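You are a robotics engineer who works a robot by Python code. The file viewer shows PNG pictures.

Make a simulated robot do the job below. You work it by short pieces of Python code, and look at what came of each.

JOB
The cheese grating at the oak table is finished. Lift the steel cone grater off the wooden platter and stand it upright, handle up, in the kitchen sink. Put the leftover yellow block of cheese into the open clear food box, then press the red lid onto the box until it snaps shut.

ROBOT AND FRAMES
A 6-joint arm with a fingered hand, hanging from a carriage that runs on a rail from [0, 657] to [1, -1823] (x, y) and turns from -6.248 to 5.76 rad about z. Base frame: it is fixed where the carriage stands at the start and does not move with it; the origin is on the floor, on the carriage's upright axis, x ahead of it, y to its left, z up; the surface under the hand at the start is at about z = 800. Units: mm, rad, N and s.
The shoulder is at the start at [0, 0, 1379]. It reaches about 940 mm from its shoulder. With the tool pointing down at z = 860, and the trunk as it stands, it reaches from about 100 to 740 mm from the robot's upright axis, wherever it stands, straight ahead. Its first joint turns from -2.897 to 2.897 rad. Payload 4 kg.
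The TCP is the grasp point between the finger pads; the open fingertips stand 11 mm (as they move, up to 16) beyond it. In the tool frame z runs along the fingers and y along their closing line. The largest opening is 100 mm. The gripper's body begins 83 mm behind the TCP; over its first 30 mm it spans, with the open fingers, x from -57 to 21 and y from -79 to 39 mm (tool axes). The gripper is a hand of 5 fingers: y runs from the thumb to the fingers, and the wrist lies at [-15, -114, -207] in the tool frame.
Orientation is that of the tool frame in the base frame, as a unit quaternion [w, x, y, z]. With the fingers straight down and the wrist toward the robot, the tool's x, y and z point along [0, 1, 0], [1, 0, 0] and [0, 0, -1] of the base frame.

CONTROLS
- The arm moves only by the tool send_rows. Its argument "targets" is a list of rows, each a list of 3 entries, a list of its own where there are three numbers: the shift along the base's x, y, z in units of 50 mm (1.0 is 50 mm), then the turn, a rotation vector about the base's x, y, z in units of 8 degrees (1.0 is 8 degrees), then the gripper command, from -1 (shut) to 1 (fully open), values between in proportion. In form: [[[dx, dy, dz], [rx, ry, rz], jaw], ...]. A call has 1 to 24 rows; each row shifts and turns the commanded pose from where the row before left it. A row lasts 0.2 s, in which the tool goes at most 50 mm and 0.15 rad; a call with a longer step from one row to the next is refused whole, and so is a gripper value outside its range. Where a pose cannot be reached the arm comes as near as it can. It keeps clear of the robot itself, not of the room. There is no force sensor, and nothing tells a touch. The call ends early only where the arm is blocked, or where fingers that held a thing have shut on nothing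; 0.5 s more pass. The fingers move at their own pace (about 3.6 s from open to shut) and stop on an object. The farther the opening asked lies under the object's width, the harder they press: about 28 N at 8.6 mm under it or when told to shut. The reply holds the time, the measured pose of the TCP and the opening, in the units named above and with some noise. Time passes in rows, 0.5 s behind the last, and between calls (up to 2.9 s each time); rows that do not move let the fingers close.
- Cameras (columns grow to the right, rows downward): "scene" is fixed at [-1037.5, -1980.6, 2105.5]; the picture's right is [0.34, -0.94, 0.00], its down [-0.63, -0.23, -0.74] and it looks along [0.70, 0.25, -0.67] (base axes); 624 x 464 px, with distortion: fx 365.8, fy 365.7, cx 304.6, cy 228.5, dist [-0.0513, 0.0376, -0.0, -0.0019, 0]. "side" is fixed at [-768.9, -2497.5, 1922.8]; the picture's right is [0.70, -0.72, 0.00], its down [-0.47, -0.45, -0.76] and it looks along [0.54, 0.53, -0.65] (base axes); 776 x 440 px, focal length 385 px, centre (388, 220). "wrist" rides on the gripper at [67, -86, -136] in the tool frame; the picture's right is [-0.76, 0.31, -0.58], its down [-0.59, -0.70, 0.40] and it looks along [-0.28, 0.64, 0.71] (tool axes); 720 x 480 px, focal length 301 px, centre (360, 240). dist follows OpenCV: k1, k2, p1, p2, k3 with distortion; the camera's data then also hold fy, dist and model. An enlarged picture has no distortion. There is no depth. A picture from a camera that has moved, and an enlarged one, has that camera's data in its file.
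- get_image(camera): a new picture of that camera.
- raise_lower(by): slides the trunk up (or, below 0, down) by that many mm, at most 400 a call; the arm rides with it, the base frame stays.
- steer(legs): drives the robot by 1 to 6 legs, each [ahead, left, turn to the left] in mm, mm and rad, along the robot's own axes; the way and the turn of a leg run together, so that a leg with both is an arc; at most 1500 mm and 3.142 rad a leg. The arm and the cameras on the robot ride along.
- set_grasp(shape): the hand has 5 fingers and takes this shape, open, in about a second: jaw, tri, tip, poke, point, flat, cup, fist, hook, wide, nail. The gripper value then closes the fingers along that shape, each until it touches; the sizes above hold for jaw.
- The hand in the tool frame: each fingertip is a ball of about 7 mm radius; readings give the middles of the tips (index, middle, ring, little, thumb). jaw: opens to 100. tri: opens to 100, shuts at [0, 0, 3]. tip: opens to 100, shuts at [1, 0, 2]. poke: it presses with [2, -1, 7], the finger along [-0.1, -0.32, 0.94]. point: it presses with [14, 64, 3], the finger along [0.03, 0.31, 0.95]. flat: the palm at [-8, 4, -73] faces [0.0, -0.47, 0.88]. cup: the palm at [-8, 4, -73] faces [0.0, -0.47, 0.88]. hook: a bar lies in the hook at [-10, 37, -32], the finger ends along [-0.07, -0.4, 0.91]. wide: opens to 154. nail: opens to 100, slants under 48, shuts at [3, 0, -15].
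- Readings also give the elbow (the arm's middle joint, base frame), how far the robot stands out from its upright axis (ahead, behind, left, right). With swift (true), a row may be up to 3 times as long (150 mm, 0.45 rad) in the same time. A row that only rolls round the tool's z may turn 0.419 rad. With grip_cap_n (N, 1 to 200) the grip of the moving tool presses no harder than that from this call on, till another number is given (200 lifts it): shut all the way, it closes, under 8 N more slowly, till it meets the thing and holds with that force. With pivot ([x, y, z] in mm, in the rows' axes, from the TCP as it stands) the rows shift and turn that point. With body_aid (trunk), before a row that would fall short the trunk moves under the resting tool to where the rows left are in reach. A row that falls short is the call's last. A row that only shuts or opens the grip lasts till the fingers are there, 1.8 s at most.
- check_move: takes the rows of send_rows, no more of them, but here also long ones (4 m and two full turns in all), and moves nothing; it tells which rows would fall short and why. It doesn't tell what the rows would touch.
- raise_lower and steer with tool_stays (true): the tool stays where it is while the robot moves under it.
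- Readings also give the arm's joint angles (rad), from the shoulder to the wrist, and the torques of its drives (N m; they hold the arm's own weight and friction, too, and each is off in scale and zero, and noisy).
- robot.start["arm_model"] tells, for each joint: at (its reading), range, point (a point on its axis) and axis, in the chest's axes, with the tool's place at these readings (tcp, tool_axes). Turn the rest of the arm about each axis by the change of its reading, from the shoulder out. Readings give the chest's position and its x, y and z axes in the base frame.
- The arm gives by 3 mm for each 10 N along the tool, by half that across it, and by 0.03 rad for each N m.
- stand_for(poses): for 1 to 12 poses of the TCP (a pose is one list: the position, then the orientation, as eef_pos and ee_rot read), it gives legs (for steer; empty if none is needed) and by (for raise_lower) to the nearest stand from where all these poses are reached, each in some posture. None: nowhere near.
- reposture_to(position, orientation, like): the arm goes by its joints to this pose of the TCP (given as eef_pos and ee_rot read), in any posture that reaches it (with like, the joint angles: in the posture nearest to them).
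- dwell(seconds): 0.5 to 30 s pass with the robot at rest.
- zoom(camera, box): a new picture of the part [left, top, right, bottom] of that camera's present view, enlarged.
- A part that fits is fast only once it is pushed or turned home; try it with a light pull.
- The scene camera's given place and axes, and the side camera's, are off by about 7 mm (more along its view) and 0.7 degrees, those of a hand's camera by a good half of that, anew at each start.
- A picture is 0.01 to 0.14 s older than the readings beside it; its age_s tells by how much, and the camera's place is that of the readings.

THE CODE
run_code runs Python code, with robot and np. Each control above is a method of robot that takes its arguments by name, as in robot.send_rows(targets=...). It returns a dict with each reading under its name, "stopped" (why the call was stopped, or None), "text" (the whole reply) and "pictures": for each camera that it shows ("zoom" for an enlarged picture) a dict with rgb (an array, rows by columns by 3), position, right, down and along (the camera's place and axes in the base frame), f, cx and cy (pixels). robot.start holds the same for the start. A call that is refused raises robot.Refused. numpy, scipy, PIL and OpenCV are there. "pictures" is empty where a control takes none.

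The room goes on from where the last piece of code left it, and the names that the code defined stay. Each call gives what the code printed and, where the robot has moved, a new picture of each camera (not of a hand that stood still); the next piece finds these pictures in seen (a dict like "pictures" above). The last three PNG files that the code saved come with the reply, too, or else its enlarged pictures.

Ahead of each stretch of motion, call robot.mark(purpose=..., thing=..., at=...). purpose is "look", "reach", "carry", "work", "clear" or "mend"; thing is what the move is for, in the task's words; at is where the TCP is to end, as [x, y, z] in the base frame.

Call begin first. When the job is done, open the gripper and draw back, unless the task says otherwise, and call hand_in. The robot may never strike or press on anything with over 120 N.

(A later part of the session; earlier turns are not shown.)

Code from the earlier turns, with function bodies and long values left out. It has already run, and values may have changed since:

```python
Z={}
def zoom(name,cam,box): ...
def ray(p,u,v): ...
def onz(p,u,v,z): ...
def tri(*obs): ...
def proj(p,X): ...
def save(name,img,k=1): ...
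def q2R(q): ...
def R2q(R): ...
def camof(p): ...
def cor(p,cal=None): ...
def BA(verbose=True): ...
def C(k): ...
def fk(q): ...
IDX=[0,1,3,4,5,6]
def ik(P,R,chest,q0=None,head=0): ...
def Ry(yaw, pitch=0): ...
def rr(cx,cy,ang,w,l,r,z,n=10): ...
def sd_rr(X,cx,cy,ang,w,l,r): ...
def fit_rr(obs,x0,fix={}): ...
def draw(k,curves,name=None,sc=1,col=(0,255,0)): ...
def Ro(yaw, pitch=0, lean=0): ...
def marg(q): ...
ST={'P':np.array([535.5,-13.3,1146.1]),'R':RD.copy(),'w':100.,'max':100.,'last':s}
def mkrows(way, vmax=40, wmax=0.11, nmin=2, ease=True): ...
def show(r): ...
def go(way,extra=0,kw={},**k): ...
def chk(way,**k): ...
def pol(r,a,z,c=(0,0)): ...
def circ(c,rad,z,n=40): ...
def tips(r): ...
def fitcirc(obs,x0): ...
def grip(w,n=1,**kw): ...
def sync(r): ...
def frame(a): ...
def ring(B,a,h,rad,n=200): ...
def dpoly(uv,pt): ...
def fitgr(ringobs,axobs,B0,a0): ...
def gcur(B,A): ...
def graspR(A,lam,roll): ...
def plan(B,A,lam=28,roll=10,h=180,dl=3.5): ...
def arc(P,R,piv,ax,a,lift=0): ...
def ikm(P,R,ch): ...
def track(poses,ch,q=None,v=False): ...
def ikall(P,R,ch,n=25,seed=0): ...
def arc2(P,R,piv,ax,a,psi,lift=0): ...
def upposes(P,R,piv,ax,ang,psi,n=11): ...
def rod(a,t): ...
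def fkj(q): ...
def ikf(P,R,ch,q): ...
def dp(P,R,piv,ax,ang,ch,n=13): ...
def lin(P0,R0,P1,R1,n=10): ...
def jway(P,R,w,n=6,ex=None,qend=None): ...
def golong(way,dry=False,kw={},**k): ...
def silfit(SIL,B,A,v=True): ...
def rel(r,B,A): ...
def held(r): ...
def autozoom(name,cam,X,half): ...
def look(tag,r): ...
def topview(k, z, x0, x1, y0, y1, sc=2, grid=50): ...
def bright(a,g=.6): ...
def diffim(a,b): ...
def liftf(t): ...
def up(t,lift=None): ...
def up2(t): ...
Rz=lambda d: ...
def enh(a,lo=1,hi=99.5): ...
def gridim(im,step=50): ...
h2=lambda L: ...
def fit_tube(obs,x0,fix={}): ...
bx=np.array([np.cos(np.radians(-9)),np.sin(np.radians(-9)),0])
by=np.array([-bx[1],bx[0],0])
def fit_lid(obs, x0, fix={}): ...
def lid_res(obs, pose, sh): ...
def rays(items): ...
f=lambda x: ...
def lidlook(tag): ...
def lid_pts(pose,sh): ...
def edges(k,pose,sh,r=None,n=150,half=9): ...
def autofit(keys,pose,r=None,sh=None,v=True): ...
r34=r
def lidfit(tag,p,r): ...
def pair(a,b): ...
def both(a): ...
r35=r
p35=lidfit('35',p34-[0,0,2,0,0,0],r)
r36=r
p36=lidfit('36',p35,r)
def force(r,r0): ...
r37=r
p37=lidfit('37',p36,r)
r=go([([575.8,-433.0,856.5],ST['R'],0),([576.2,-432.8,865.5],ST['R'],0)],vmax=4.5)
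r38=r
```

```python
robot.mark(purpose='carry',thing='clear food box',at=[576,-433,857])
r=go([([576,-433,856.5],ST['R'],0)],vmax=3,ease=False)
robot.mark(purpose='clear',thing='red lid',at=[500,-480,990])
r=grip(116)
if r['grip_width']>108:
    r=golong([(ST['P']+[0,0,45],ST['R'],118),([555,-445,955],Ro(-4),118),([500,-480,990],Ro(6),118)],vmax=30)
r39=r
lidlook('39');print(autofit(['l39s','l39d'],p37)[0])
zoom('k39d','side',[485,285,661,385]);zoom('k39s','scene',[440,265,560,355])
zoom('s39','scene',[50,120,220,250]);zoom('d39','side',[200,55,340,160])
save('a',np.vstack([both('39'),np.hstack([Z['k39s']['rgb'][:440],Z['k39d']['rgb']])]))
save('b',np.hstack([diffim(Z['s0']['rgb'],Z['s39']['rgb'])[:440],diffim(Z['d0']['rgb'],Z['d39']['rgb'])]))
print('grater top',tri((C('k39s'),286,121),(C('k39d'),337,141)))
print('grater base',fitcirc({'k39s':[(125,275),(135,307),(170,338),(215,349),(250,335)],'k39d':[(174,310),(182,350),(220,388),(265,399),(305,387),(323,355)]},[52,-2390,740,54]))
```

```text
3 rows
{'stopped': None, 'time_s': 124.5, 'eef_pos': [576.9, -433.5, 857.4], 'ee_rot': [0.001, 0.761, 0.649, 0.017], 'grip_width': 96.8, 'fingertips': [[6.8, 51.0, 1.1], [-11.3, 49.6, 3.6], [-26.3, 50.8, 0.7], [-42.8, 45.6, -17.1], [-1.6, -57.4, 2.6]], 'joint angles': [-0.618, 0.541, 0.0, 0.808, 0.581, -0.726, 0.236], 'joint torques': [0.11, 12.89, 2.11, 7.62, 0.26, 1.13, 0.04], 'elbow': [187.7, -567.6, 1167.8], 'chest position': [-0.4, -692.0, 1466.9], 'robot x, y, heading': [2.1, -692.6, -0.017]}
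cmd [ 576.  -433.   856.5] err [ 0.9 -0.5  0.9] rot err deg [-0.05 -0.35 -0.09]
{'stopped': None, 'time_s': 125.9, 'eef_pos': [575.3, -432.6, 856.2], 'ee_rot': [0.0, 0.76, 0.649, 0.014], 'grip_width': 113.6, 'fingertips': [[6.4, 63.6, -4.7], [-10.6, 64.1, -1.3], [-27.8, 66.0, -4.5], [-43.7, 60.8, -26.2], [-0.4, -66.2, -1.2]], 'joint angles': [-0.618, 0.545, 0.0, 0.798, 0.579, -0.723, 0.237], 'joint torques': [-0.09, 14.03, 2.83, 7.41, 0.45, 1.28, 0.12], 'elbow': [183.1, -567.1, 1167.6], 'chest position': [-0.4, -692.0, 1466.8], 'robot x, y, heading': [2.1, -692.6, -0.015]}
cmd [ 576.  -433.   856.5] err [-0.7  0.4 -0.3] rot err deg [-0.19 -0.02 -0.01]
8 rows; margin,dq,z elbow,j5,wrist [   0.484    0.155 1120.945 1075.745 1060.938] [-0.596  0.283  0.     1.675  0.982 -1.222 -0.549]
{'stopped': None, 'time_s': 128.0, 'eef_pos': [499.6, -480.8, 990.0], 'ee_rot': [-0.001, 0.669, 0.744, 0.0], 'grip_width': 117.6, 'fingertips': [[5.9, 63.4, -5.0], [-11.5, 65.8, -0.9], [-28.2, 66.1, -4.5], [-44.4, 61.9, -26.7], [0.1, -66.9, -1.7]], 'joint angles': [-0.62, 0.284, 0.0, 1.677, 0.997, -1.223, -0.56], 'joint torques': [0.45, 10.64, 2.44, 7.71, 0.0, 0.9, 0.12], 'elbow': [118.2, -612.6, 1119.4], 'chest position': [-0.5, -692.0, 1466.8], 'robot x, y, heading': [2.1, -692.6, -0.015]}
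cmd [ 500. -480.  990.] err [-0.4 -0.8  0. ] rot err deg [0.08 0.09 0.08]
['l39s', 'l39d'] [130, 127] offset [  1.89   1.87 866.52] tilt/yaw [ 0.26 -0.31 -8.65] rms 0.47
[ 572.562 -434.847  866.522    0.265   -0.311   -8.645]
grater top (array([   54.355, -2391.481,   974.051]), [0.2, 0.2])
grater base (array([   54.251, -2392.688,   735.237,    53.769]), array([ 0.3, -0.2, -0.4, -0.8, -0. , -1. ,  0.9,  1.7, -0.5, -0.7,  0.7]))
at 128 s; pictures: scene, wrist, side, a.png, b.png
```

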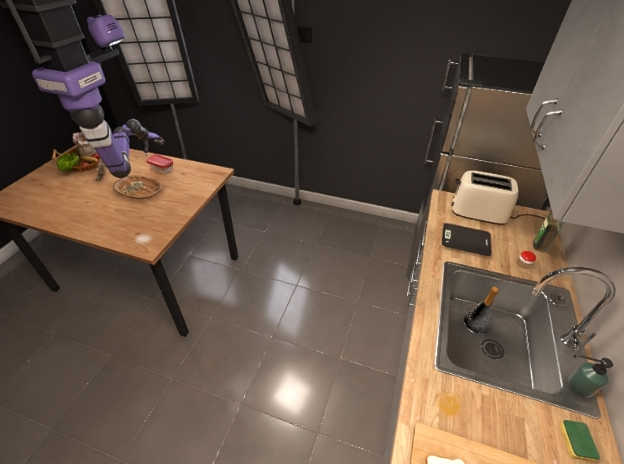

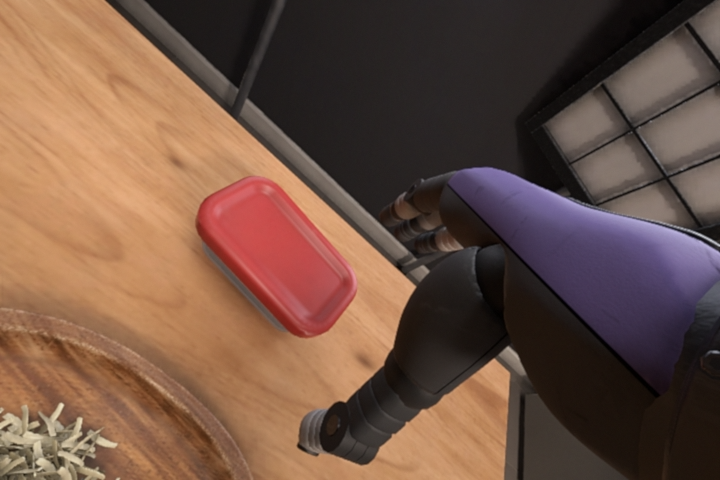

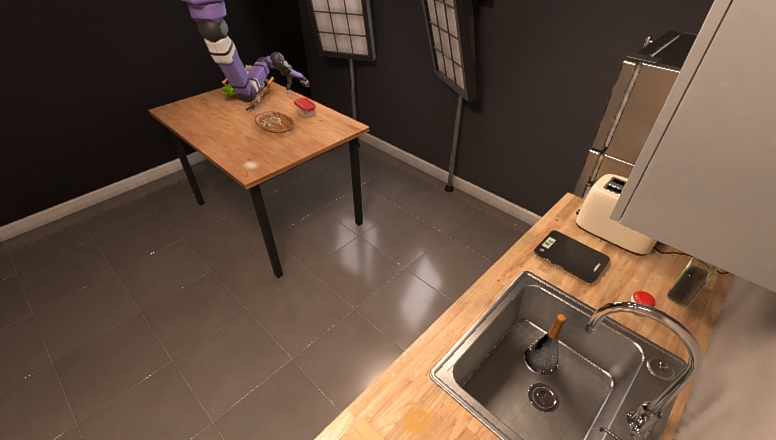

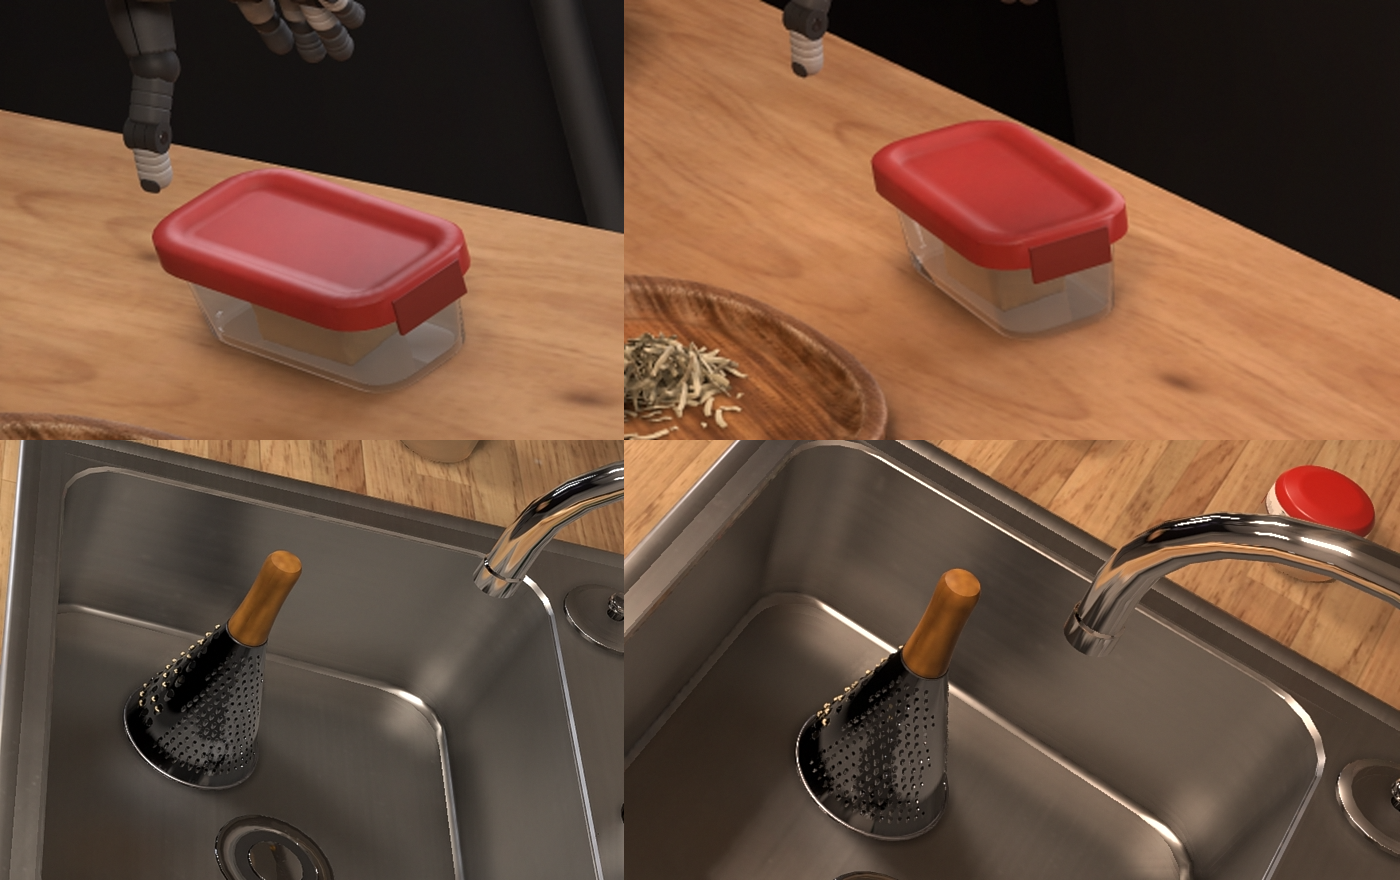

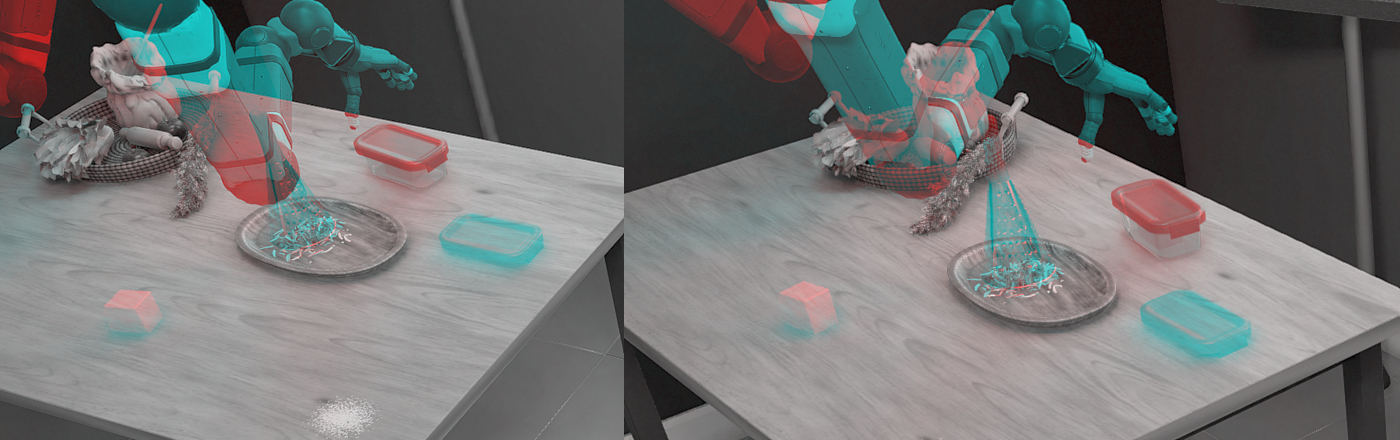

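Request:
hand_in()

```text
Handed in.
```

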